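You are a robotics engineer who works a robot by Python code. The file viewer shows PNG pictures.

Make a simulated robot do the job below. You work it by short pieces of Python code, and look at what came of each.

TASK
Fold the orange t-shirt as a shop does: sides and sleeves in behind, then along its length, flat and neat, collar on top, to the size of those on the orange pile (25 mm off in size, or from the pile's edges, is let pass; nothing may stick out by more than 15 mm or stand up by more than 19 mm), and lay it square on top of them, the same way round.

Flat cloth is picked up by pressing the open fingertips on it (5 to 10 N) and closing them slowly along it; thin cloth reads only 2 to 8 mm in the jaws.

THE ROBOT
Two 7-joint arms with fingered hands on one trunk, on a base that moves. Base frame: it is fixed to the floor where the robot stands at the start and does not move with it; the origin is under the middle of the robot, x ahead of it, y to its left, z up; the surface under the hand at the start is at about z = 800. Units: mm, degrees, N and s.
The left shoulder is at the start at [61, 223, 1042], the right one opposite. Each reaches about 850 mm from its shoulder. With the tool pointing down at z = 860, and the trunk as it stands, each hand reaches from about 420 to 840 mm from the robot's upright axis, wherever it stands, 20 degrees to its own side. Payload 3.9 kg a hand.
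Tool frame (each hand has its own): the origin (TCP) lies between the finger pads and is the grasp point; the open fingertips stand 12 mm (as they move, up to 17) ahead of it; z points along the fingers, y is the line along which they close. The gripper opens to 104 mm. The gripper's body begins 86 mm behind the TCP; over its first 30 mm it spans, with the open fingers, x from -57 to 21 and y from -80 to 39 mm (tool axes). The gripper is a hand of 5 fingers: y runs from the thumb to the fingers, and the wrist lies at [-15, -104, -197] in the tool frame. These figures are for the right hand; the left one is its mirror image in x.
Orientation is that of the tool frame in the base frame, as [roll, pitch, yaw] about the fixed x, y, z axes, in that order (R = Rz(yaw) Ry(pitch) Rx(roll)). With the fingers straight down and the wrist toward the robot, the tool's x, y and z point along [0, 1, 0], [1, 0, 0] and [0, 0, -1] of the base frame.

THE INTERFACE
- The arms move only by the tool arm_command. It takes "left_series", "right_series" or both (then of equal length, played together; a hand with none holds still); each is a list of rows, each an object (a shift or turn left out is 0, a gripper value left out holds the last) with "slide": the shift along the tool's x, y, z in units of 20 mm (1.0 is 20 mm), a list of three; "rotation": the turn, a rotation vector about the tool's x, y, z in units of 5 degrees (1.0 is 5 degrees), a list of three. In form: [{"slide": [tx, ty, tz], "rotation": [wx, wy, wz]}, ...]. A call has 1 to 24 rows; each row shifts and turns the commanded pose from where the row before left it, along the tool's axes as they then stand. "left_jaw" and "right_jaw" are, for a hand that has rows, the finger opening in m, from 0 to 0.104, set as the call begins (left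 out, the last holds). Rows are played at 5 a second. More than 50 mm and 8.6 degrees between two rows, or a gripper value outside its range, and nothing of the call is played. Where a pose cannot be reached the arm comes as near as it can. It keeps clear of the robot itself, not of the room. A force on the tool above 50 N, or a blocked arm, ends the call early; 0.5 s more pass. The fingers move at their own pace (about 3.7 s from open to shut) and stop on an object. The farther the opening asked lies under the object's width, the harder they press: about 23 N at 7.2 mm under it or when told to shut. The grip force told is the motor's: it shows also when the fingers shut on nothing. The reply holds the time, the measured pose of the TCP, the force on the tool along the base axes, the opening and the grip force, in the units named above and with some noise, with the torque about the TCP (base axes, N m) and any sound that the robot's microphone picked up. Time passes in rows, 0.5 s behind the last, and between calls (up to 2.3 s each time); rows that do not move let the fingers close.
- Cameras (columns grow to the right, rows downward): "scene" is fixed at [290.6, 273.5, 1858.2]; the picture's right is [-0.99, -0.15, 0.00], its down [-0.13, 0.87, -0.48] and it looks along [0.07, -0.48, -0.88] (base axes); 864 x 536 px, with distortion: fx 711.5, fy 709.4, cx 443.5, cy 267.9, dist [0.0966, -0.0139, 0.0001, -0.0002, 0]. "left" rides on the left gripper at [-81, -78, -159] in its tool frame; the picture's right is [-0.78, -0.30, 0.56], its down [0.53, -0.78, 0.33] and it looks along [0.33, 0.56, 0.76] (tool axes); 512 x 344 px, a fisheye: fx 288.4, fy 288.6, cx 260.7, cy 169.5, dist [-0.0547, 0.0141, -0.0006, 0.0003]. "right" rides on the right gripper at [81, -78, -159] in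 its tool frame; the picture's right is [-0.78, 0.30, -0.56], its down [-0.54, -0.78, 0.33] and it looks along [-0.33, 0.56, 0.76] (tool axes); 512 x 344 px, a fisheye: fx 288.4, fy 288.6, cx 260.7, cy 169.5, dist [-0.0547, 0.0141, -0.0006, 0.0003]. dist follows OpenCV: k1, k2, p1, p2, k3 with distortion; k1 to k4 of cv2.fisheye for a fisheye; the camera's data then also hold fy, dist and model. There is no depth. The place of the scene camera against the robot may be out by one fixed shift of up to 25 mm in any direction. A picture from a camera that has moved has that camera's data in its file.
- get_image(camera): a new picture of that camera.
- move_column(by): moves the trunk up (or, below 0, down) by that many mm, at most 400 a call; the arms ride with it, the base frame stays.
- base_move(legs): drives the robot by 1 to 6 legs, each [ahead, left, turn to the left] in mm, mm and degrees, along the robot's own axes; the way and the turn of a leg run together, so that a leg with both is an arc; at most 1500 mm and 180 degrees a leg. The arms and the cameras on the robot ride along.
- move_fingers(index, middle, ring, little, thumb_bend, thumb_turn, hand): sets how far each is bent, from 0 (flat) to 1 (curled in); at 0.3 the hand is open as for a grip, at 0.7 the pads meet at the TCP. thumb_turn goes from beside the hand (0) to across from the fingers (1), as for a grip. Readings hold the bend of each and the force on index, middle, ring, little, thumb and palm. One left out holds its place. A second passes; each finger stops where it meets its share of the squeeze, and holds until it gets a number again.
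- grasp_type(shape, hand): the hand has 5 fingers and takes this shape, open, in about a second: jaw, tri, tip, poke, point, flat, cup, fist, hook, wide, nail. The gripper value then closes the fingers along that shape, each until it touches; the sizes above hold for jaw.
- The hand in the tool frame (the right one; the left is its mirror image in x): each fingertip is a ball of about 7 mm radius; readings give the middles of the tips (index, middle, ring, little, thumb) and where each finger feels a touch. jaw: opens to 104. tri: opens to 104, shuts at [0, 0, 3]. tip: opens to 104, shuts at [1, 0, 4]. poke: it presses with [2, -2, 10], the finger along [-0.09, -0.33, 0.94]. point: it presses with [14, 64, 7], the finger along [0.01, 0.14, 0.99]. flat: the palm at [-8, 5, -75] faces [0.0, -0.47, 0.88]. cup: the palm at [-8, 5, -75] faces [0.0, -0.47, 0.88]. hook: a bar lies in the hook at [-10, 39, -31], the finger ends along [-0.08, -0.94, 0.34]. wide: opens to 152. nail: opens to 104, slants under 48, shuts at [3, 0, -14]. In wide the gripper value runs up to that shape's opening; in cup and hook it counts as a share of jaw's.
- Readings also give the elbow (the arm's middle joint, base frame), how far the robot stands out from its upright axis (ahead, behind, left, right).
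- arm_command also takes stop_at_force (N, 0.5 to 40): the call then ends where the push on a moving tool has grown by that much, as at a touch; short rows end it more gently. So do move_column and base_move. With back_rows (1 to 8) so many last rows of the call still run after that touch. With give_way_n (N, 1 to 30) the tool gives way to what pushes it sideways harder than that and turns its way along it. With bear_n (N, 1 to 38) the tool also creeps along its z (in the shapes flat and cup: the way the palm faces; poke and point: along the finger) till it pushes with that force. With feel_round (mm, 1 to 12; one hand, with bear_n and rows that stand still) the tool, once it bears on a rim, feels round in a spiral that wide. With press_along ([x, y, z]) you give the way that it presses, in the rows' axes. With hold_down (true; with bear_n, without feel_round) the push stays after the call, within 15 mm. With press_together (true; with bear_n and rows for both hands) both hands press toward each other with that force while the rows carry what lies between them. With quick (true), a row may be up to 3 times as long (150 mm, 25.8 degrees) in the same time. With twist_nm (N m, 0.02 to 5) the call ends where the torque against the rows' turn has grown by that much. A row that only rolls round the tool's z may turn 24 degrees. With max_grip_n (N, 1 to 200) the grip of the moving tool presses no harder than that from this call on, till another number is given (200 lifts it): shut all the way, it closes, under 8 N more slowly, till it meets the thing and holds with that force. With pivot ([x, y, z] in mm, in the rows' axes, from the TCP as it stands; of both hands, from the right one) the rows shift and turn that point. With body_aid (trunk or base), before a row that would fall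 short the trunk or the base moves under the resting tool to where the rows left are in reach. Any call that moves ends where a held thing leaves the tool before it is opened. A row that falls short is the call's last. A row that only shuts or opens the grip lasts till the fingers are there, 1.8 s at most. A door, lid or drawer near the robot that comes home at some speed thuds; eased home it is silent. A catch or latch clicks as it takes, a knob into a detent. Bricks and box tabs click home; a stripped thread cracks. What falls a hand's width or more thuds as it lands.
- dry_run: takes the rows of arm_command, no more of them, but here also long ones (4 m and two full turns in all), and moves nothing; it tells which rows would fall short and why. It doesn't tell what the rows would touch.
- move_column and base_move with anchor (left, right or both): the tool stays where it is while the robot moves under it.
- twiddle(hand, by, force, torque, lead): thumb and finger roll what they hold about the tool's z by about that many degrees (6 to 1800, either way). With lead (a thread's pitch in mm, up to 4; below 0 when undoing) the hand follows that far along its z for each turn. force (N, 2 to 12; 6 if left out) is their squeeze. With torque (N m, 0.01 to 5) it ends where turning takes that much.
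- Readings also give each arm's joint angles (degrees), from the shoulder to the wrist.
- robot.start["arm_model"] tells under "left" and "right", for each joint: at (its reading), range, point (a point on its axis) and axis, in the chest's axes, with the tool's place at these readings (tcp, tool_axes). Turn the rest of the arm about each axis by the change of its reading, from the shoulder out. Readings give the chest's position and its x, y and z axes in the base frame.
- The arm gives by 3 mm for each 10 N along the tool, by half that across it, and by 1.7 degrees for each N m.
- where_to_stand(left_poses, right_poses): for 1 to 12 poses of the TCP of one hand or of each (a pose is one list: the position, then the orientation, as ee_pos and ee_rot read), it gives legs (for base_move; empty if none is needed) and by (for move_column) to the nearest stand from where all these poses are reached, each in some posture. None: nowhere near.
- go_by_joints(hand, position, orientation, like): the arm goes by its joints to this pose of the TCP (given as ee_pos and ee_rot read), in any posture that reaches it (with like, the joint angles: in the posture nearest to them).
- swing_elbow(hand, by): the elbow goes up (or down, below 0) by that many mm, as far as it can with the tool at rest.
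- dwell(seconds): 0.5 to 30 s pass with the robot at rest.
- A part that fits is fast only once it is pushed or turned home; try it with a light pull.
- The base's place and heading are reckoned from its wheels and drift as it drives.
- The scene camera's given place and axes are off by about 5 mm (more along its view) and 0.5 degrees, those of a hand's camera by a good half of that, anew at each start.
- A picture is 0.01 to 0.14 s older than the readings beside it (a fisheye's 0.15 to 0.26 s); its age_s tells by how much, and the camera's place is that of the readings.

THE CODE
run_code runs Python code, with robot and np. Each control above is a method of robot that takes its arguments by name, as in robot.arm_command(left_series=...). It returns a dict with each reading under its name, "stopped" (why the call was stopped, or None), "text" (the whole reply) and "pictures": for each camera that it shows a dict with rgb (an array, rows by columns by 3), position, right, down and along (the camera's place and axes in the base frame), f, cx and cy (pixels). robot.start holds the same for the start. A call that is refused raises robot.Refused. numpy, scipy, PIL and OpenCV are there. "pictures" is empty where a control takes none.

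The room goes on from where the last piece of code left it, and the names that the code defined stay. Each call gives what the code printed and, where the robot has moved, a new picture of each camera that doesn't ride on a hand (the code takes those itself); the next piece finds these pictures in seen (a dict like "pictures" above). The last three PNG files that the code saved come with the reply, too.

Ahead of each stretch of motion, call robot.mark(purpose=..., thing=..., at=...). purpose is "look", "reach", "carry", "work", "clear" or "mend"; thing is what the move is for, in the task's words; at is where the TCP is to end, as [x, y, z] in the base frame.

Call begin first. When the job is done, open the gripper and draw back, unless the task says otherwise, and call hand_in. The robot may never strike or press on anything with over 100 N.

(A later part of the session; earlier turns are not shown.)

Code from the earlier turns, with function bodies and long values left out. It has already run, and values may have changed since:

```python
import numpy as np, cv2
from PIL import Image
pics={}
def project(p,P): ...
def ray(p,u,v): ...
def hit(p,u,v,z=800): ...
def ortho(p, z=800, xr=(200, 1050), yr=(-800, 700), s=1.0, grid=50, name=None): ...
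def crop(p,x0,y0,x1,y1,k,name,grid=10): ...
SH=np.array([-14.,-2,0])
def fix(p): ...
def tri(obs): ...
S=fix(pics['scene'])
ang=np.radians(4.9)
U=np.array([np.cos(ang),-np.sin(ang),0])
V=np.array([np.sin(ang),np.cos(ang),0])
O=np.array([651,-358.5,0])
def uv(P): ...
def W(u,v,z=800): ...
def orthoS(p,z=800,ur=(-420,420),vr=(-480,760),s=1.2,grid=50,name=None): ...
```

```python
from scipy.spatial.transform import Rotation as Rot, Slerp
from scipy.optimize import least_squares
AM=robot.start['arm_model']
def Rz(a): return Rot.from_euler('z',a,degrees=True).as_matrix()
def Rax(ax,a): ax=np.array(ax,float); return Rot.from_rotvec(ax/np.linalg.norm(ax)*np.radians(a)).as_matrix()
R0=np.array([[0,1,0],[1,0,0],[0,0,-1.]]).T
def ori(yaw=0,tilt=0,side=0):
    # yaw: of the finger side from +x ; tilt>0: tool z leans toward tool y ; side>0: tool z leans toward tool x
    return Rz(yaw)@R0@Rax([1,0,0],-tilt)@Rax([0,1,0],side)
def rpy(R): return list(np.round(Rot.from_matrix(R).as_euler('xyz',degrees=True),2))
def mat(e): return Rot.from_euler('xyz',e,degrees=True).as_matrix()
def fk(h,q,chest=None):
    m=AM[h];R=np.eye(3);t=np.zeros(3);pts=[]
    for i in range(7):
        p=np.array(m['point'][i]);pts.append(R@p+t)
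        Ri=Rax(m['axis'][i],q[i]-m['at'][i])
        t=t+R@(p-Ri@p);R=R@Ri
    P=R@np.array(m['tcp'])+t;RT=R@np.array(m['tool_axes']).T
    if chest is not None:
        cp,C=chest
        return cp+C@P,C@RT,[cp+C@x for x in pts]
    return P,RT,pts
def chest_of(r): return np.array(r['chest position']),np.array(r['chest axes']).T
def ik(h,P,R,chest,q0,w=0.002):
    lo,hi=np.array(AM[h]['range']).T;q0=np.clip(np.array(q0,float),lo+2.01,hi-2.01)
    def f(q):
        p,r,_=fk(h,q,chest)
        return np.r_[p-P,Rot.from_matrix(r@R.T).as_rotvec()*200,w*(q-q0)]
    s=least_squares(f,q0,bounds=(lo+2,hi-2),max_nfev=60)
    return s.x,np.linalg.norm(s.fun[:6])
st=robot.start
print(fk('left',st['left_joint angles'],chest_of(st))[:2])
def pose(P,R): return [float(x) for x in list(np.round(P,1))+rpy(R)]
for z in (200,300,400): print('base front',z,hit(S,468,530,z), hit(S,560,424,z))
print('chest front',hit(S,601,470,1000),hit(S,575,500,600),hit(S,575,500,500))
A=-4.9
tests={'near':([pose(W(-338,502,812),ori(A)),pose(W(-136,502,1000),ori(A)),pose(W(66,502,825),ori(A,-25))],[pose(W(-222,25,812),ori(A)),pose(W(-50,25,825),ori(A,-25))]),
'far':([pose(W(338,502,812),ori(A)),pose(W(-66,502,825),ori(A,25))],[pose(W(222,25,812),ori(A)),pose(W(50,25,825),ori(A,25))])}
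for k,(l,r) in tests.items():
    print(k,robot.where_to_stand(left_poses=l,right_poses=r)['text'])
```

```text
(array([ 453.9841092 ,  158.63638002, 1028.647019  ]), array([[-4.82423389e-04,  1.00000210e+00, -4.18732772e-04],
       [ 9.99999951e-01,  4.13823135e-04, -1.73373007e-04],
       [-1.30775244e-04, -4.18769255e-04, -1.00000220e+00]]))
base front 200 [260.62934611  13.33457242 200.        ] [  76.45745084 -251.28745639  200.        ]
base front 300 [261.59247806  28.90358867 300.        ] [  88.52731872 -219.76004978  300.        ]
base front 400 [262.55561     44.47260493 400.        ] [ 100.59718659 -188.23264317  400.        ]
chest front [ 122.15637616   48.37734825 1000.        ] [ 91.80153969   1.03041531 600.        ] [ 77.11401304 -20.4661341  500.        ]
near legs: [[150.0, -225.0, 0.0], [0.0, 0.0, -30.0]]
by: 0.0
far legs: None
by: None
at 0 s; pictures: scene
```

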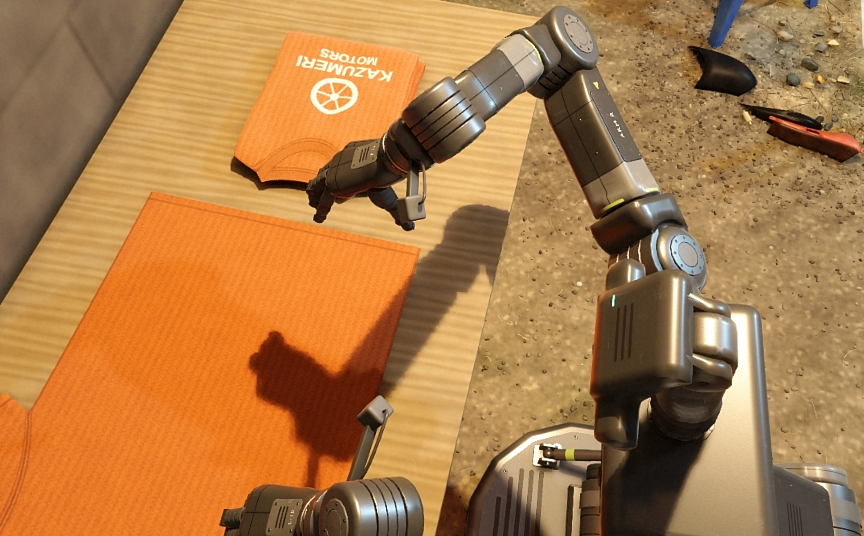

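```python
CH=chest_of(st)
qL=st['left_joint angles'];qR=st['right_joint angles']
def test(h,P,R,chest=CH,q0=None):
    q,e=ik(h,P,R,chest,(qL if h=='left' else qR) if q0 is None else q0)
    return np.round(q),round(e,1),np.round(fk(h,q,chest)[2][3])
for yaw in (0,-20,-35,-60,-90):
    print('yaw',yaw)
    print('  L grasp',test('left',W(-338,502,812),ori(A+yaw)))
    for t in (0,-25): print('  L end',t,test('left',W(66,502,825),Rax(V,-t)@ori(A+yaw)))
for yaw in (0,20,45,90):
    print('yaw',yaw)
    print('  R grasp',test('right',W(-222,25,812),ori(A+yaw)))
    for t in (0,-25): print('  R end',t,test('right',W(-50,25,825),Rax(V,-t)@ori(A+yaw)))
for u in (250,300,338):
  for yaw in (0,-35,-90):
    print(u,yaw,robot.where_to_stand(left_poses=[pose(W(u,502,812),ori(A+yaw))])['text'].replace('\n',' '))
```

```text
yaw 0
  L grasp (array([  46.,   40.,  -36.,  142.,   41., -113.,   55.]), np.float64(33.3), array([227., 424., 842.]))
  L end 0 (array([ 96.,  15., -85.,  44.,  67., -57.,  29.]), np.float64(0.0), array([ 382.,  288., 1022.]))
  L end -25 (array([ 99.,  -3., -74.,   7.,  72., -71.,   6.]), np.float64(40.9), array([ 387.,  189., 1043.]))
yaw -20
  L grasp (array([ 41.,  51., -29., 142.,  54., -93.,  36.]), np.float64(23.9), array([186., 470., 866.]))
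  L end 0 (array([ 95.,  14., -78.,  36.,  81., -55.,  -5.]), np.float64(0.0), array([ 382.,  285., 1016.]))
  L end -25 (array([ 99.,   0., -72.,   7.,  83., -70., -16.]), np.float64(48.0), array([ 389.,  205., 1041.]))
yaw -35
  L grasp (array([ 41.,  59., -31., 142.,  63., -79.,  23.]), np.float64(10.1), array([165., 499., 898.]))
  L end 0 (array([ 95.,   7., -69.,  18.,  89., -60., -36.]), np.float64(0.0), array([ 388.,  246., 1021.]))
  L end -25 (array([ 99.,   2., -77.,   7.,  97., -72., -32.]), np.float64(58.3), array([ 389.,  215., 1039.]))
yaw -60
  L grasp (array([ 93.,  74., -90., 136.,  85., -50.,  -2.]), np.float64(0.0), array([ 172.,  532., 1029.]))
  L end 0 (array([ 98.,   4., -79.,   7., 113., -67., -69.]), np.float64(25.1), array([ 389.,  229., 1030.]))
  L end -25 (array([ 98.,   4., -77.,   7., 107., -77., -55.]), np.float64(82.8), array([ 389.,  227., 1035.]))
yaw -90
  L grasp (array([ 82.,  67., -76., 125., 107., -63., -43.]), np.float64(0.0), array([ 201.,  517., 1002.]))
  L end 0 (array([ 99.,   5., -91.,   7., 128., -77., -95.]), np.float64(61.3), array([ 389.,  230., 1033.]))
  L end -25 (array([ 98.,   5., -82.,   7., 119., -86., -81.]), np.float64(118.6), array([ 389.,  231., 1033.]))
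yaw 0
  R grasp (array([ 104.,   82., -101.,  134., -129.,   66., -114.]), np.float64(0.0), array([ 125., -545., 1042.]))
  R end 0 (array([ 100.,   60.,  -94.,   96., -117.,   60., -131.]), np.float64(0.0), array([ 242., -497., 1041.]))
  R end -25 (array([ 101.,   46.,  -91.,   69.,  -95.,   80., -152.]), np.float64(0.0), array([ 305., -443., 1046.]))
yaw 20
  R grasp (array([ 105.,   86., -102.,  129., -115.,   53., -143.]), np.float64(0.0), array([ 103., -549., 1041.]))
  R end 0 (array([  99.,   62.,  -91.,   91., -102.,   52., -162.]), np.float64(0.0), array([ 234., -502., 1037.]))
  R end -25 (array([  96.,   48.,  -83.,   68.,  -90.,   78., -170.]), np.float64(14.2), array([ 295., -453., 1029.]))
yaw 45
  R grasp (array([ 145.,   81., -145.,  126., -101.,   42., -170.]), np.float64(23.8), array([ 116., -545., 1073.]))
  R end 0 (array([ 132.,   54., -141.,   97.,  -90.,   25., -170.]), np.float64(51.1), array([ 239., -482., 1135.]))
  R end -25 (array([  96.,   53.,  -84.,   81.,  -90.,   72., -170.]), np.float64(86.4), array([ 273., -474., 1029.]))
yaw 90
  R grasp (array([ 137.,   66., -145.,  132., -119.,   38., -170.]), np.float64(132.4), array([ 186., -518., 1115.]))
  R end 0 (array([ 129.,   55., -145.,  104., -125.,    9., -170.]), np.float64(151.4), array([ 242., -485., 1121.]))
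  R end -25 (array([ 132.,   50., -145.,  105., -101.,   22., -170.]), np.float64(210.5), array([ 254., -468., 1144.]))
250 0 legs: [[225.0, 0.0, 0.0], [0.0, 0.0, -15.0]] by: 0.0
250 -35 legs: [[225.0, 0.0, 0.0], [0.0, 0.0, -15.0]] by: 0.0
250 -90 legs: [[150.0, 150.0, 0.0], [0.0, 0.0, -60.0]] by: 0.0
300 0 legs: [[150.0, 75.0, 0.0], [0.0, 0.0, -60.0]] by: 0.0
300 -35 legs: [[150.0, 75.0, 0.0], [0.0, 0.0, -60.0]] by: 0.0
300 -90 legs: [[750.0, 750.0, 0.0], [0.0, 0.0, -90.0]] by: 0.0
338 0 legs: [[150.0, 75.0, 0.0], [0.0, 0.0, -60.0]] by: 0.0
338 -35 legs: [[150.0, 75.0, 0.0], [0.0, 0.0, -60.0]] by: 0.0
338 -90 legs: [[750.0, 750.0, 0.0], [0.0, 0.0, -90.0]] by: 0.0
at 0 s; pictures: scene
```

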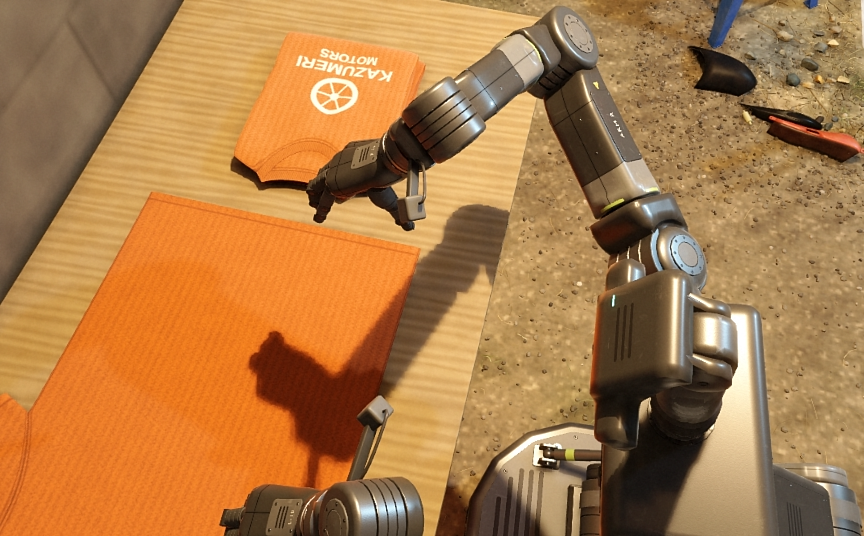

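```python
crop(pics['scene'],440,260,864,536,4,'a.png',grid=20)
def wts(l=None,r=None):
    kw={}
    if l: kw['left_poses']=l
    if r: kw['right_poses']=r
    return robot.where_to_stand(**kw)['text'].replace('\n',' ')
for u in (200,230,260,290,320,338):
    print(u,wts([pose(W(u,502,812),ori(A))],[pose(W(222,25,812),ori(A))]))
for u in (170,200,230,260):
    print('both',u,wts([pose(W(u,460,812),ori(A))],[pose(W(u,25,812),ori(A))]))
def rows_between(Pa,Ra,Pb,Rb,n=1):
    out=[];sl=Slerp([0,1],Rot.from_matrix([Ra,Rb]));P,R=np.array(Pa,float),Ra
    for i in range(1,n+1):
        Pn=np.array(Pa)+(np.array(Pb)-np.array(Pa))*i/n;Rn=sl(i/n).as_matrix()
        out.append({'slide':[float(x) for x in R.T@(Pn-P)/20],'rotation':[float(x) for x in np.degrees(Rot.from_matrix(R.T@Rn).as_rotvec())/5]});P,R=Pn,Rn
    return out
PL,RL=np.array(st['left_ee_pos']),mat(st['left_ee_rot'])
for tgt in (W(-338,502,812),W(120,502,812),W(200,502,812),W(338,502,812)):
    print(tgt.round(),robot.dry_run(left_series=rows_between(PL,RL,tgt,ori(A)))['text'])
```

```text
200 legs: [[225.0, -75.0, 0.0]] by: 0.0
230 legs: [[225.0, -75.0, 0.0]] by: 0.0
260 legs: [[225.0, -75.0, 0.0]] by: 0.0
290 legs: [[225.0, -75.0, 0.0]] by: 0.0
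320 legs: [[225.0, 0.0, 0.0], [0.0, 0.0, -15.0]] by: 0.0
338 legs: [[225.0, 0.0, 0.0], [0.0, 0.0, -15.0]] by: 0.0
both 170 legs: [[225.0, 0.0, 0.0]] by: 0.0
both 200 legs: [[225.0, -75.0, 0.0]] by: 0.0
both 230 legs: [[225.0, -75.0, 0.0]] by: 0.0
both 260 legs: [[225.0, -150.0, 0.0]] by: 0.0
[357. 171. 812.] left hand would fall short: row 1 (row 1: joint 4 at its end (1 is at the shoulder); short by 84.0 mm and 2.0 degrees; the last pose is in reach with the trunk moved by 100.0 mm; with body_aid the robot looks for a place from which the rows are in reach)
left fingertips at the last pose, as now bent (base frame): [[414.0, 160.0, 810.0], [416.0, 177.0, 809.0], [418.0, 194.0, 813.0], [417.0, 209.0, 832.0], [298.0, 176.0, 811.0]]
[813. 131. 812.] left hand would fall short: row 1 (row 1: the arm is stretched; short by 24.0 mm and 0.0 degrees; the last pose is in reach with the trunk moved by -50.0 mm; with body_aid the robot looks for a place from which the rows are in reach)
left fingertips at the last pose, as now bent (base frame): [[870.0, 121.0, 810.0], [872.0, 138.0, 809.0], [875.0, 155.0, 813.0], [873.0, 170.0, 832.0], [754.0, 137.0, 811.0]]
[893. 125. 812.] left hand would fall short: row 1 (row 1: the arm is stretched; short by 112.0 mm and 1.0 degrees; no clear posture reaches the last pose from here; it does with the base 100.0 mm ahead and 0.0 to the left and the trunk moved by -150.0; with body_aid the robot looks for a place from which the rows are in reach)
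left fingertips at the last pose, as now bent (base frame): [[950.0, 114.0, 811.0], [952.0, 131.0, 810.0], [954.0, 148.0, 814.0], [953.0, 163.0, 833.0], [834.0, 130.0, 811.0]]
[1031.  113.  812.] left hand would fall short: row 1 (row 1: the arm is stretched; short by 258.0 mm and 2.0 degrees; no clear posture reaches the last pose from here; it does with the base 300.0 mm ahead and 0.0 to the left; with body_aid the robot looks for a place from which the rows are in reach)
left fingertips at the last pose, as now bent (base frame): [[1087.0, 102.0, 811.0], [1090.0, 119.0, 810.0], [1092.0, 136.0, 814.0], [1090.0, 151.0, 833.0], [971.0, 118.0, 812.0]]
at 0 s; pictures: scene, a.png
```

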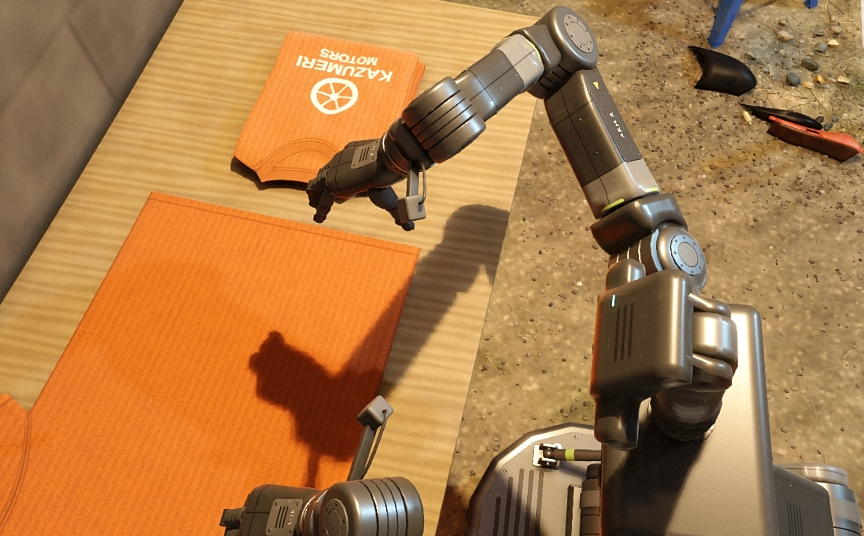

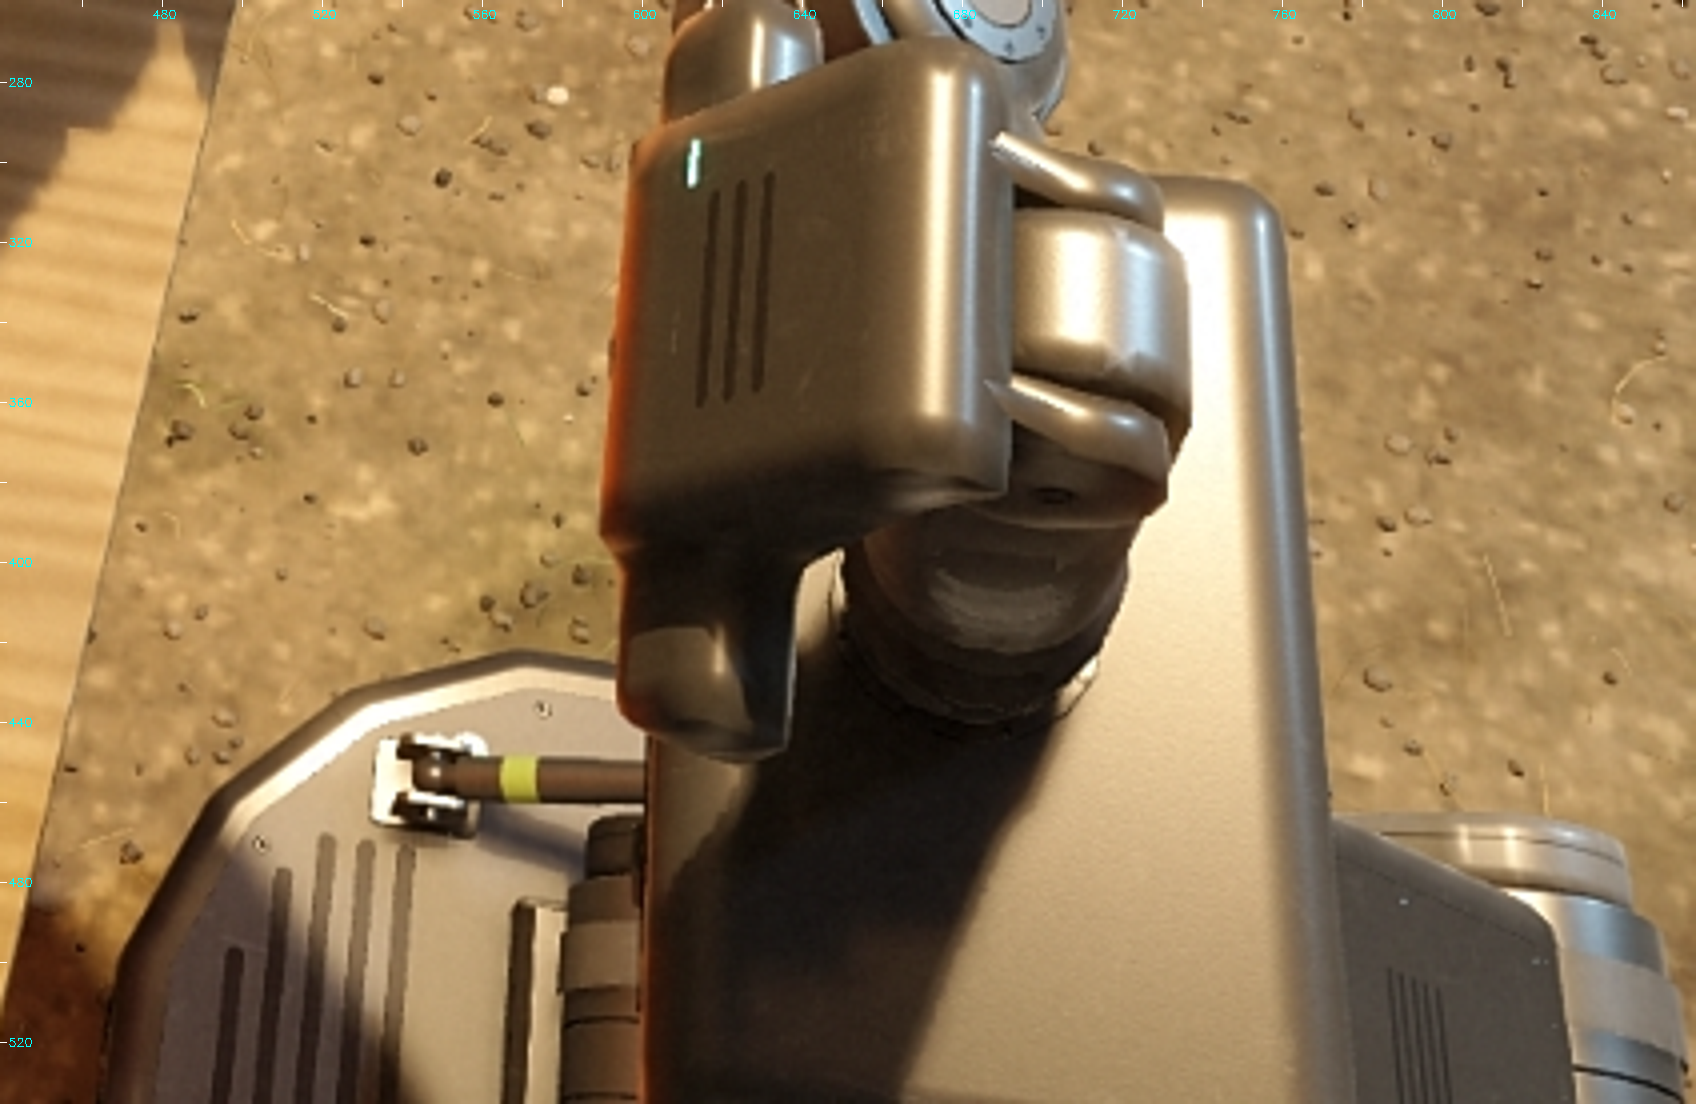

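```python
last=dict(st)
def cur(h): return np.array(last[h+'_ee_pos'],float),mat(last[h+'_ee_rot'])
def chest_at(x,y,hd,ref=None):
    ref=ref or last
    bx,by,bh=ref['robot x, y, heading'];cp,C=chest_of(ref)
    loc=Rz(-bh)@(cp-[bx,by,0]);Cl=Rz(-bh)@C
    return Rz(hd)@loc+[x,y,0],Rz(hd)@Cl
def to_rows(h,poses,start=None):
    P,R=start or cur(h);out=[]
    for Pn,Rn in poses:
        Pn=np.array(Pn,float)
        out.append({'slide':[float(x) for x in R.T@(Pn-P)/20],'rotation':[float(x) for x in np.degrees(Rot.from_matrix(R.T@Rn).as_rotvec())/5]});P,R=Pn,Rn
    return out
from scipy.interpolate import PchipInterpolator
def path(h,way,n,ease=True,start=None,ts=None):
    pts=[start or cur(h)]+list(way)
    Ps=np.array([p for p,_ in pts],float);Rs=Rot.from_matrix([r for _,r in pts])
    if ts is None:
        d=np.linalg.norm(np.diff(Ps,axis=0),axis=1)+np.degrees((Rs[:-1].inv()*Rs[1:]).magnitude())*2+1e-3
        ts=np.r_[0,np.cumsum(d)]/d.sum()
    s=np.arange(1,n+1)/n
    if ease: s=0.5*s+0.5*(0.5-0.5*np.cos(np.pi*s))
    s=np.clip(s,0,1);ts=np.array(ts,float);ts[-1]=1
    f=PchipInterpolator(ts,Ps);sl=Slerp(ts,Rs)
    return [(f(x),sl(x).as_matrix()) for x in s]
def show(r,full=False):
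    print('t',r.get('t'),'stopped',r.get('stopped'),'base',r.get('robot x, y, heading'))
    for h in('left','right'):
        print(h,'uvz',uv(r[h+'_ee_pos']),'rot',r[h+'_ee_rot'],'F',r[h+'_ft_force'],'w',r[h+'_width'],'grip',r[h+'_finger_force'],'ff',r[h+'_finger forces'],'q',r[h+'_joint angles'])
        if full: print('   tips',r[h+'_fingertips'])
def upd(r,full=False):
    global last
    last=dict(last);last.update({k:v for k,v in r.items() if k!='pictures'});show(last,full);return r
def go(L=None,Rr=None,dry=False,full=False,**kw):
    if L is not None: kw['left_series']=to_rows('left',L)
    if Rr is not None: kw['right_series']=to_rows('right',Rr)
    if dry:
        print(robot.dry_run(**{k:v for k,v in kw.items() if k.endswith('series')})['text']);return
    return upd(robot.arm_command(**kw),full)
def drive(x,y,hd,**kw):
    bx,by,bh=last['robot x, y, heading']
    d=Rz(-bh)@np.array([x-bx,y-by,0.])
    return upd(robot.base_move(legs=[[float(d[0]),float(d[1]),float(hd-bh)]],**kw))
hist=[]
def snap(cams=('left','right','scene')):
    out={c:robot.get_image(camera=c)['pictures'][c] for c in cams};hist.append(out);return out
def save(p,name,k=2):
    im=Image.fromarray(p['rgb']);im.resize((int(im.width*k),int(im.height*k)),Image.BICUBIC).save(name)
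for b in ((-60,-40,0),(-80,-40,0),(-80,0,0)):
    c=chest_at(*b);print(b)
    for P in (W(-350,505,880),W(-350,505,815),W(-250,505,920),W(-136,505,1000)): print('  L',test('left',P,ori(A),c))
    for P in (W(-228,30,815),W(-136,30,880)): print('  R',test('right',P,ori(A),c))
for b in ((80,-40,0),(120,-40,0)):
    c=chest_at(*b);print(b)
    for P,t in ((W(-136,505,1000),0),(W(60,505,825),-25)): print('  L',test('left',P,ori(A,t),c))
    for P,t in ((W(-136,30,880),0),(W(-60,30,825),-25)): print('  R',test('right',P,ori(A,t),c))
```

```text
(-60, -40, 0)
  L (array([105.,  69., -86., 141.,  63., -80.,  70.]), np.float64(0.0), array([ 133.,  480., 1055.]))
  L (array([ 96.,  69., -93., 141.,  48., -74.,  74.]), np.float64(0.0), array([ 133.,  480., 1032.]))
  L (array([106.,  57., -83., 120.,  68., -79.,  59.]), np.float64(0.0), array([ 190.,  446., 1066.]))
  L (array([113.,  41., -81.,  87.,  74., -80.,  42.]), np.float64(0.0), array([ 250.,  382., 1103.]))
  R (array([ 101.,   67.,  -97.,  125., -128.,   70., -109.]), np.float64(0.0), array([ 144., -560., 1042.]))
  R (array([ 107.,   57.,  -92.,  104., -116.,   70., -123.]), np.float64(0.0), array([ 192., -530., 1064.]))
(-80, -40, 0)
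  L (array([105.,  67., -87., 137.,  63., -79.,  68.]), np.float64(0.0), array([ 122.,  476., 1055.]))
  L (array([ 96.,  67., -93., 137.,  49., -73.,  72.]), np.float64(0.0), array([ 122.,  476., 1031.]))
  L (array([107.,  55., -84., 115.,  68., -78.,  57.]), np.float64(0.0), array([ 178.,  440., 1067.]))
  L (array([113.,  39., -81.,  82.,  74., -79.,  39.]), np.float64(0.0), array([ 239.,  370., 1103.]))
  R (array([ 101.,   65.,  -97.,  121., -127.,   68., -111.]), np.float64(0.0), array([ 136., -553., 1042.]))
  R (array([ 107.,   55.,  -92.,   99., -115.,   69., -125.]), np.float64(0.0), array([ 184., -521., 1064.]))
(-80, 0, 0)
  L (array([104.,  59., -86., 137.,  61., -83.,  75.]), np.float64(0.0), array([ 165.,  491., 1057.]))
  L (array([ 96.,  59., -92., 137.,  48., -78.,  78.]), np.float64(0.0), array([ 164.,  491., 1027.]))
  L (array([108.,  49., -85., 115.,  66., -80.,  62.]), np.float64(0.0), array([ 205.,  456., 1073.]))
  L (array([113.,  34., -82.,  81.,  73., -79.,  43.]), np.float64(0.0), array([ 253.,  387., 1109.]))
  R (array([ 101.,   71.,  -96.,  119., -125.,   65., -118.]), np.float64(0.0), array([ 107., -528., 1041.]))
  R (array([ 106.,   59.,  -92.,   97., -113.,   67., -132.]), np.float64(0.0), array([ 164., -496., 1061.]))
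(80, -40, 0)
  L (array([116.,  55., -78., 119.,  79., -89.,  59.]), np.float64(0.0), array([ 332.,  439., 1101.]))
  L (array([ 99.,  16., -83.,  40.,  81., -81.,  18.]), np.float64(0.0), array([ 458.,  255., 1035.]))
  R (array([ 111.,   74.,  -93.,  134., -117.,   78., -112.]), np.float64(0.0), array([ 246., -575., 1060.]))
  R (array([ 104.,   55.,  -94.,   97.,  -97.,   81., -133.]), np.float64(0.0), array([ 342., -523., 1054.]))
(120, -40, 0)
  L (array([117.,  58., -76., 127.,  81., -91.,  63.]), np.float64(0.0), array([ 356.,  450., 1102.]))
  L (array([ 98.,  26., -84.,  60.,  80., -83.,  29.]), np.float64(0.0), array([ 481.,  306., 1032.]))
  R (array([ 131.,   78., -114.,  142., -116.,   76., -108.]), np.float64(0.6), array([ 256., -582., 1079.]))
  R (array([ 105.,   61.,  -95.,  107.,  -97.,   81., -128.]), np.float64(0.0), array([ 357., -541., 1055.]))
at 0 s; pictures: none, as the robot has not moved
```

```python
robot.mark(purpose='reach',thing='near sleeve and near hem corner of the orange t-shirt',at=[float(x) for x in W(-336,497,850)])
drive(-75,-20,0)
L=path('left',[(W(-336,497,850),ori(A))],12);Rr=path('right',[(W(-218,30,850),ori(A))],12)
go(L,Rr,dry=True)
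r=go(L,Rr,left_jaw=0.048,right_jaw=0.048,full=True)
p=snap()
save(p['left'],'a.png');save(p['right'],'b.png')
a=orthoS(p['left'],ur=(-430,-100),vr=(300,700),s=2);b=orthoS(p['right'],ur=(-430,-100),vr=(-100,300),s=2)
Image.fromarray(np.hstack([a,b])).save('c.png')
```

```text
t 1.8 stopped None base [-76.3, -20.8, 0.4]
left uvz [-311.8  468.7 1026.6] rot [-179.8, 0.0, 90.0] F [-0.5, -0.1, 0.1] w 103.7 grip 0.1 ff [0.0, 0.0, 0.0, 0.1, 0.0, 0.0] q [121.1, 47.6, -76.3, 120.9, 81.6, -97.0, 71.4]
right uvz [-281.    93.9 1078.6] rot [-179.7, -0.1, 90.0] F [0.0, 0.2, -0.6] w 103.7 grip 0.0 ff [0.0, 0.0, 0.1, 0.0, 0.0, 0.1] q [130.6, 55.3, -79.0, 115.0, -91.0, 96.6, -120.6]
every row is in reach
left fingertips at the last pose, as now bent (base frame): [[414.0, 154.0, 848.0], [417.0, 171.0, 847.0], [419.0, 188.0, 851.0], [418.0, 203.0, 870.0], [298.0, 170.0, 849.0]]
right fingertips at the last pose, as now bent (base frame): [[493.0, -309.0, 849.0], [493.0, -326.0, 848.0], [491.0, -343.0, 852.0], [488.0, -358.0, 871.0], [376.0, -305.0, 849.0]]
t 5.4 stopped None base [-76.2, -20.8, 0.4]
left uvz [-337.1  497.3  851.3] rot [180.0, 0.0, 85.1] F [-0.6, 0.0, 0.2] w 48.3 grip 0.1 ff [0.0, 0.0, 0.0, 0.1, 0.0, 0.0] q [99.6, 61.4, -87.6, 137.0, 55.8, -79.7, 73.6]
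   tips [[-6.5, 30.7, 3.9], [11.3, 31.7, 3.8], [27.0, 32.1, -0.3], [42.7, 33.6, -12.1], [-0.8, -31.9, 2.5]]
right uvz [-219.1   29.6  851.7] rot [-179.9, 0.0, 85.1] F [-0.2, 0.1, -0.1] w 48.3 grip 0.0 ff [0.0, 0.0, 0.1, 0.0, 0.1, 0.0] q [103.9, 67.8, -92.7, 119.7, -120.7, 70.6, -117.6]
   tips [[6.1, 30.4, 4.3], [-11.9, 32.1, 3.8], [-26.6, 32.0, 0.2], [-42.2, 32.2, -12.1], [-0.3, -30.9, 3.2]]
at 5 s; pictures: scene, a.png, b.png, c.png
```

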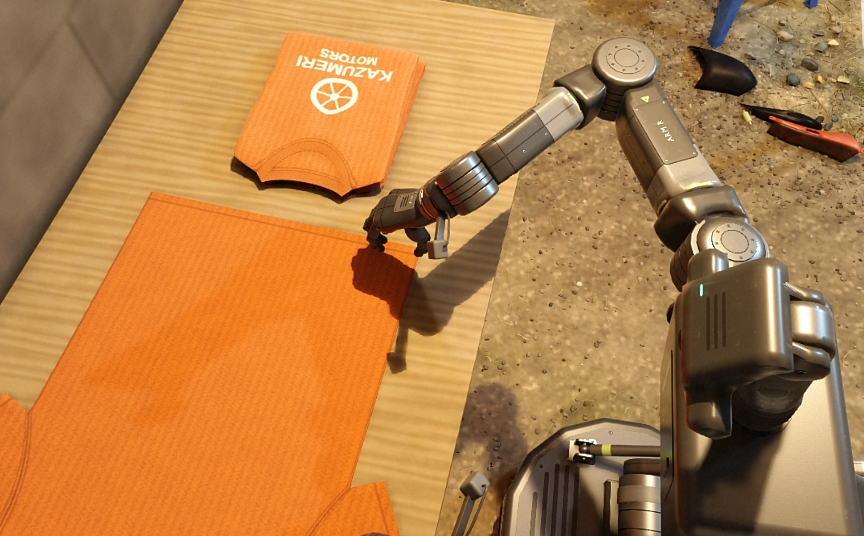

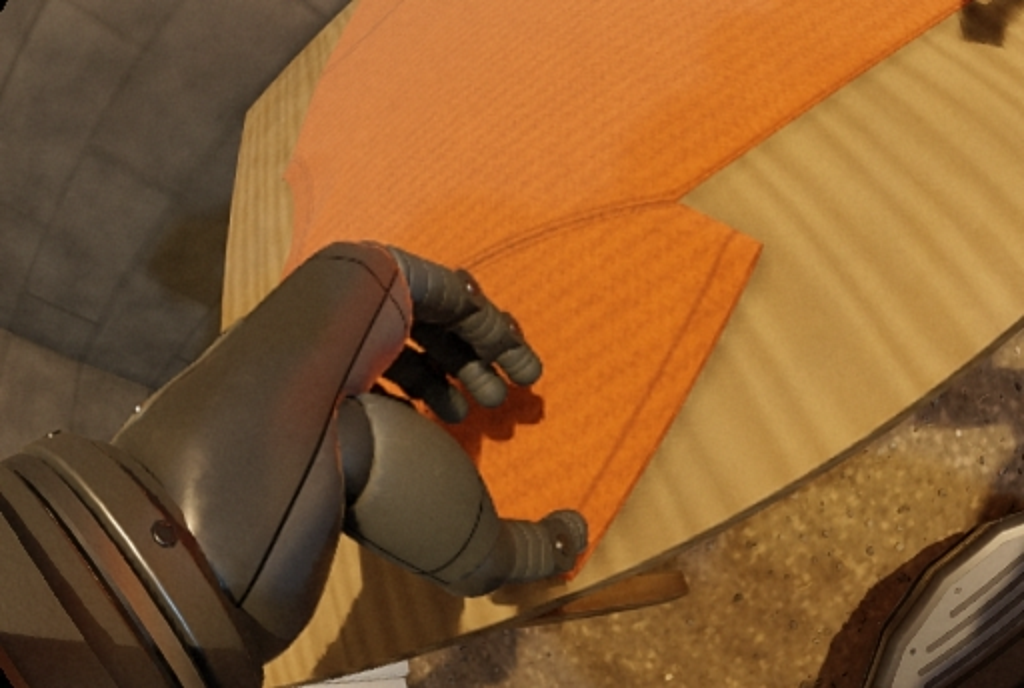

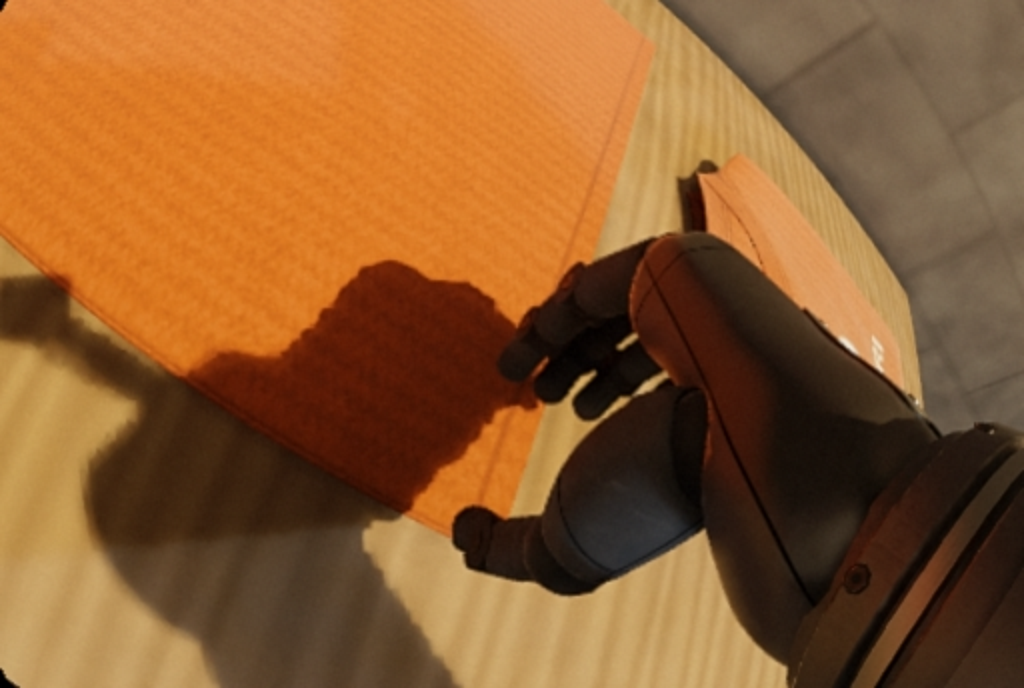

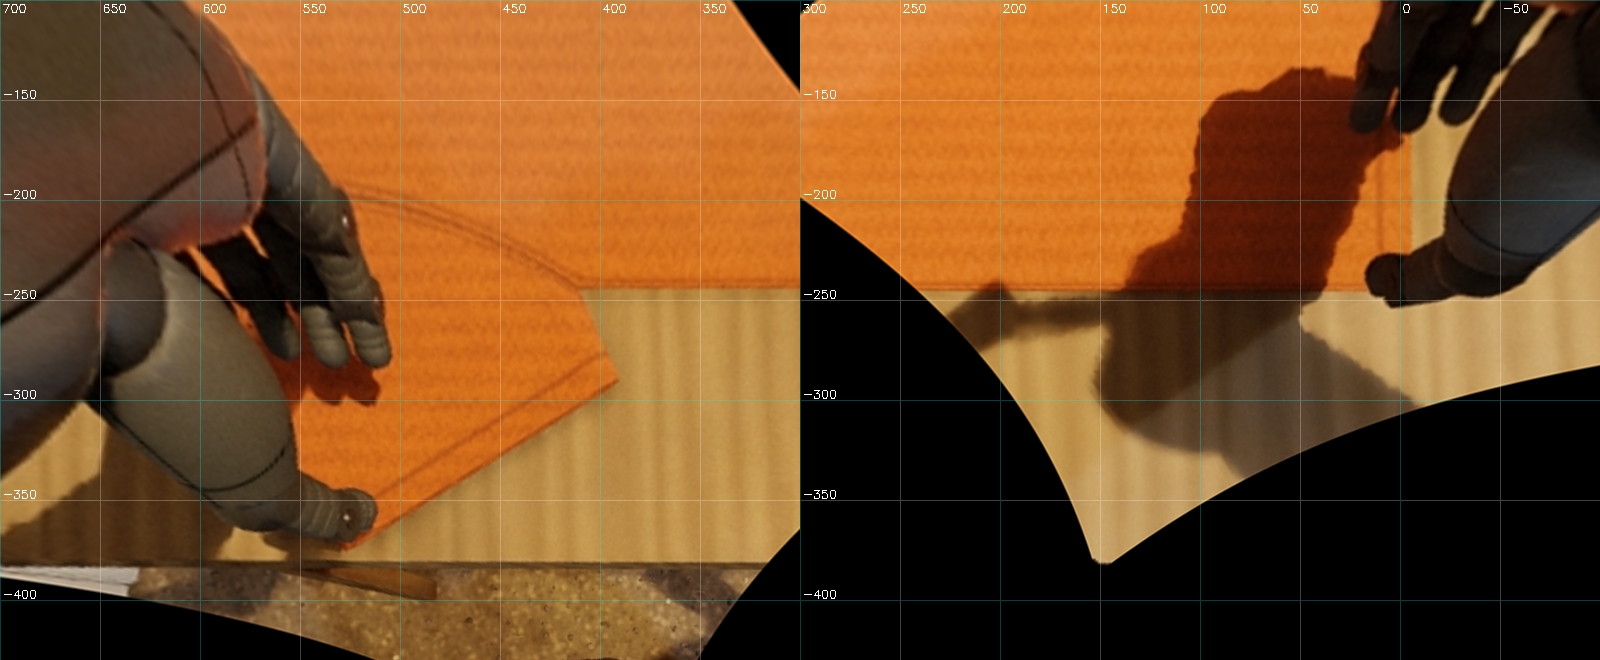

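```python
robot.mark(purpose='reach',thing='near sleeve and near hem corner of the orange t-shirt',at=[float(x) for x in W(-325,503,812)])
L=path('left',[(W(-325,503,817),ori(A))],4);Rr=path('right',[(W(-212,26,817),ori(A))],4)
r=go(L,Rr)
still=lambda n:[{'slide':[0,0,0],'rotation':[0,0,0]} for _ in range(n)]
r=upd(robot.arm_command(left_series=still(6),right_series=still(6),bear_n=7),True)
print(r['text'])
p=snap(('left','right'))
save(p['left'],'a.png');save(p['right'],'b.png')
```

```text
t 6.7 stopped None base [-76.2, -20.8, 0.4]
left uvz [-325.2  502.7  816.5] rot [180.0, 0.0, 85.1] F [-0.3, 0.0, 0.1] w 48.3 grip 0.0 ff [0.0, 0.0, 0.0, 0.1, 0.1, 0.0] q [94.6, 61.3, -90.0, 134.3, 49.4, -75.7, 73.3]
right uvz [-211.9   26.8  817. ] rot [179.8, -0.1, 85.0] F [-0.4, 0.3, -0.1] w 48.3 grip 0.1 ff [0.0, 0.0, 0.1, 0.0, 0.0, 0.0] q [99.5, 67.3, -94.3, 118.1, -125.7, 66.4, -115.8]
t 8.5 stopped None base [-76.2, -20.8, 0.4]
left uvz [-325.1  502.5  813.3] rot [179.9, 0.1, 85.1] F [-0.3, 0.5, 7.6] w 48.3 grip 0.0 ff [0.0, 0.1, 0.0, 0.0, 0.0, 0.0] q [94.0, 61.2, -90.1, 134.0, 48.7, -75.3, 73.4]
   tips [[-6.5, 30.7, 3.9], [12.0, 31.2, 3.7], [27.0, 32.1, -0.3], [42.7, 33.6, -12.1], [-0.8, -31.9, 2.5]]
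right uvz [-211.3   26.5  812.8] rot [179.2, -0.1, 85.0] F [0.7, 0.5, 8.2] w 47.5 grip 0.1 ff [0.0, 0.0, 0.0, 0.1, 0.2, 0.0] q [98.6, 67.3, -94.5, 118.0, -127.1, 65.6, -115.2]
   tips [[6.1, 30.4, 4.3], [-10.9, 30.7, 3.9], [-26.6, 32.0, 0.2], [-42.2, 32.2, -12.1], [-0.1, -32.1, 2.6]]
t: 8.5
left_ee_pos: [370.0, 169.9, 813.3]
left_ee_rot: [179.9, 0.1, 85.1]
left_ft_force: [-0.3, 0.5, 7.6]
left_mean force: [-0.19, 0.59, 6.0]
left_torque: [-0.05, 0.13, -0.04]
left_width: 48.3
left_finger_force: 0.0
left_shape: jaw
left_bend: [0.52, 0.51, 0.51, 0.51, 0.52, 1.0]
left_finger forces: [0.0, 0.1, 0.0, 0.0, 0.0, 0.0]
left_fingertips: [[-6.5, 30.7, 3.9], [12.0, 31.2, 3.7], [27.0, 32.1, -0.3], [42.7, 33.6, -12.1], [-0.8, -31.9, 2.5]]
left_joint angles: [94.0, 61.2, -90.1, 134.0, 48.7, -75.3, 73.4]
left_elbow: [159.0, 477.0, 1023.0]
right_ee_pos: [442.7, -314.0, 812.8]
right_ee_rot: [179.2, -0.1, 85.0]
right_ft_force: [0.7, 0.5, 8.2]
right_mean force: [0.35, 0.62, 5.13]
right_torque: [-0.09, -0.12, 0.02]
right_width: 47.5
right_finger_force: 0.1
right_shape: jaw
right_bend: [0.52, 0.52, 0.51, 0.52, 0.53, 1.0]
right_finger forces: [0.0, 0.0, 0.0, 0.1, 0.2, 0.0]
right_fingertips: [[6.1, 30.4, 4.3], [-10.9, 30.7, 3.9], [-26.6, 32.0, 0.2], [-42.2, 32.2, -12.1], [-0.1, -32.1, 2.6]]
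right_joint angles: [98.6, 67.3, -94.5, 118.0, -127.1, 65.6, -115.2]
right_elbow: [129.0, -541.0, 1037.0]
left joints allow a turn about the tool's z of: [230.0, -100.0]
right joints allow a turn about the tool's z of: [310.0, -30.0]
trunk travel left (down, up): [-167.0, 224.0]
robot x, y, heading: [-76.2, -20.8, 0.4]
stands out: [580.0, 430.0, 560.0, 590.0]
chest position: [-54.7, -22.9, 1048.9]
chest axes: [[0.9841, -0.0007, -0.1777], [0.0007, 1.0, 0.0], [0.1777, -0.0001, 0.9841]]
at 8 s; pictures: scene, a.png, b.png
```

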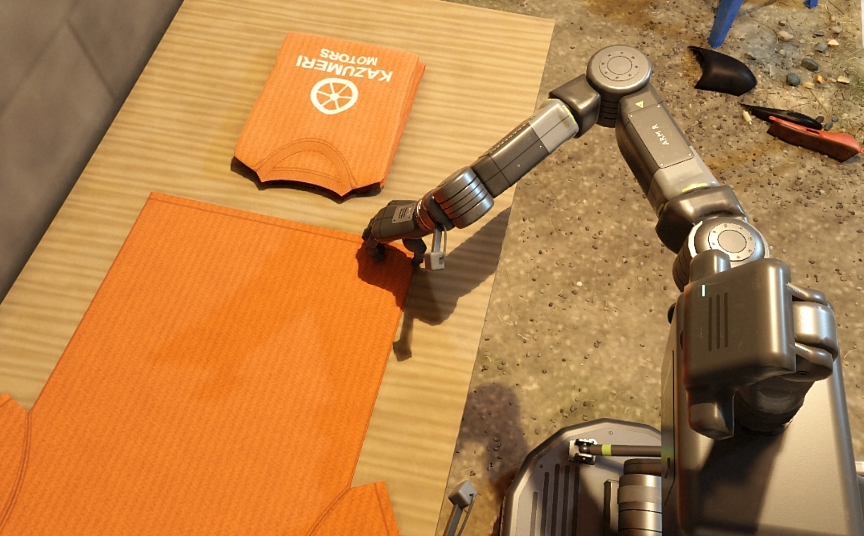

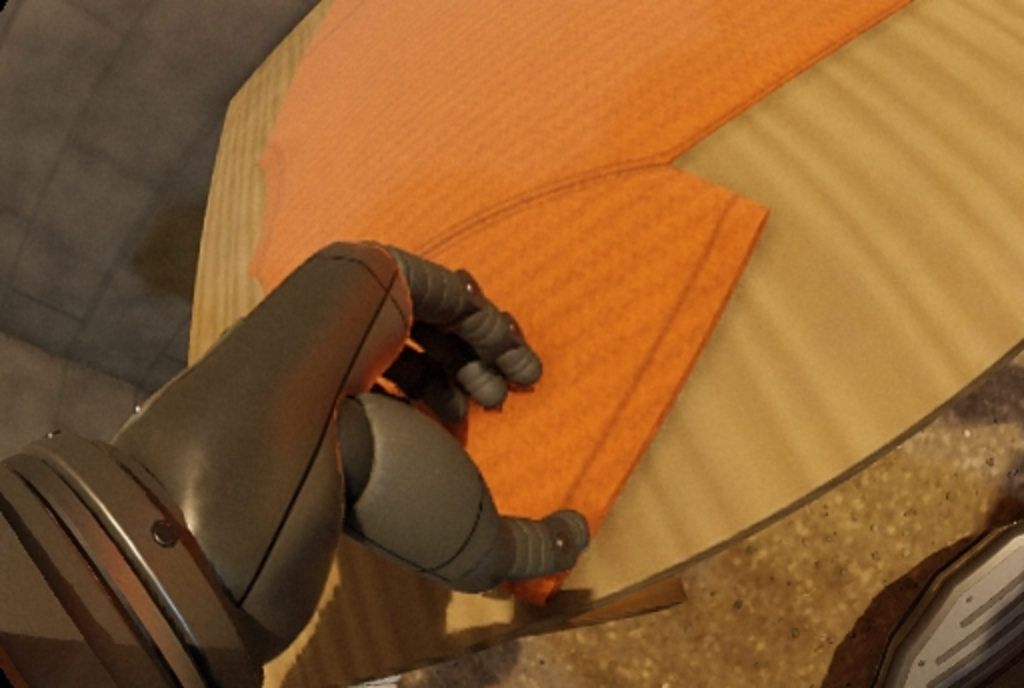

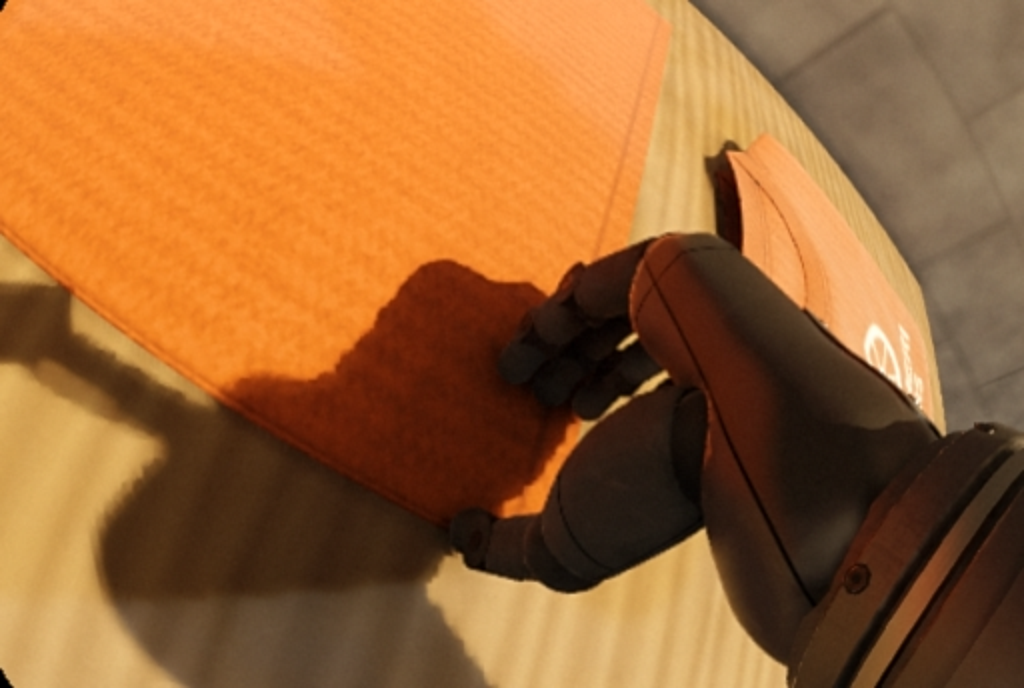

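```python
robot.mark(purpose='work',thing='pinch the near sleeve and hem corner of the orange t-shirt',at=[float(x) for x in W(-305,503,813)])
rows=[{'slide':[0,2.6/20,0],'rotation':[0,0,0]} for _ in range(8)]+still(4)
r=upd(robot.arm_command(left_series=rows,right_series=rows,left_jaw=0.0,right_jaw=0.0,bear_n=7),True)
p=snap(('left','right'))
save(p['left'],'a.png');save(p['right'],'b.png')
```

```text
t 11.3 stopped None base [-76.3, -20.8, 0.4]
left uvz [-304.2  501.9  813.6] rot [179.9, 0.2, 85.1] F [-0.7, -0.7, 5.9] w 0.0 grip 23.3 ff [0.0, 0.0, 0.0, 0.0, 0.1, 0.0] q [93.9, 59.1, -89.5, 129.7, 49.5, -74.2, 71.4]
   tips [[-6.8, 2.4, 3.7], [13.2, 0.7, 3.8], [27.1, 0.1, 0.8], [42.4, 2.3, -12.3], [1.7, -9.8, 2.3]]
right uvz [-191.5   26.3  813.4] rot [179.6, -0.2, 84.9] F [-1.2, 0.3, 6.8] w 0.0 grip 23.0 ff [0.0, 0.1, 0.1, 0.0, 0.0, 0.1] q [98.6, 65.0, -94.0, 113.3, -125.4, 64.7, -117.5]
   tips [[6.3, 5.0, 5.1], [-9.5, 4.1, 3.8], [-27.8, -0.2, -0.3], [-42.6, 2.8, -12.1], [-0.2, -8.2, 4.3]]
at 11 s; pictures: scene, a.png, b.png
```

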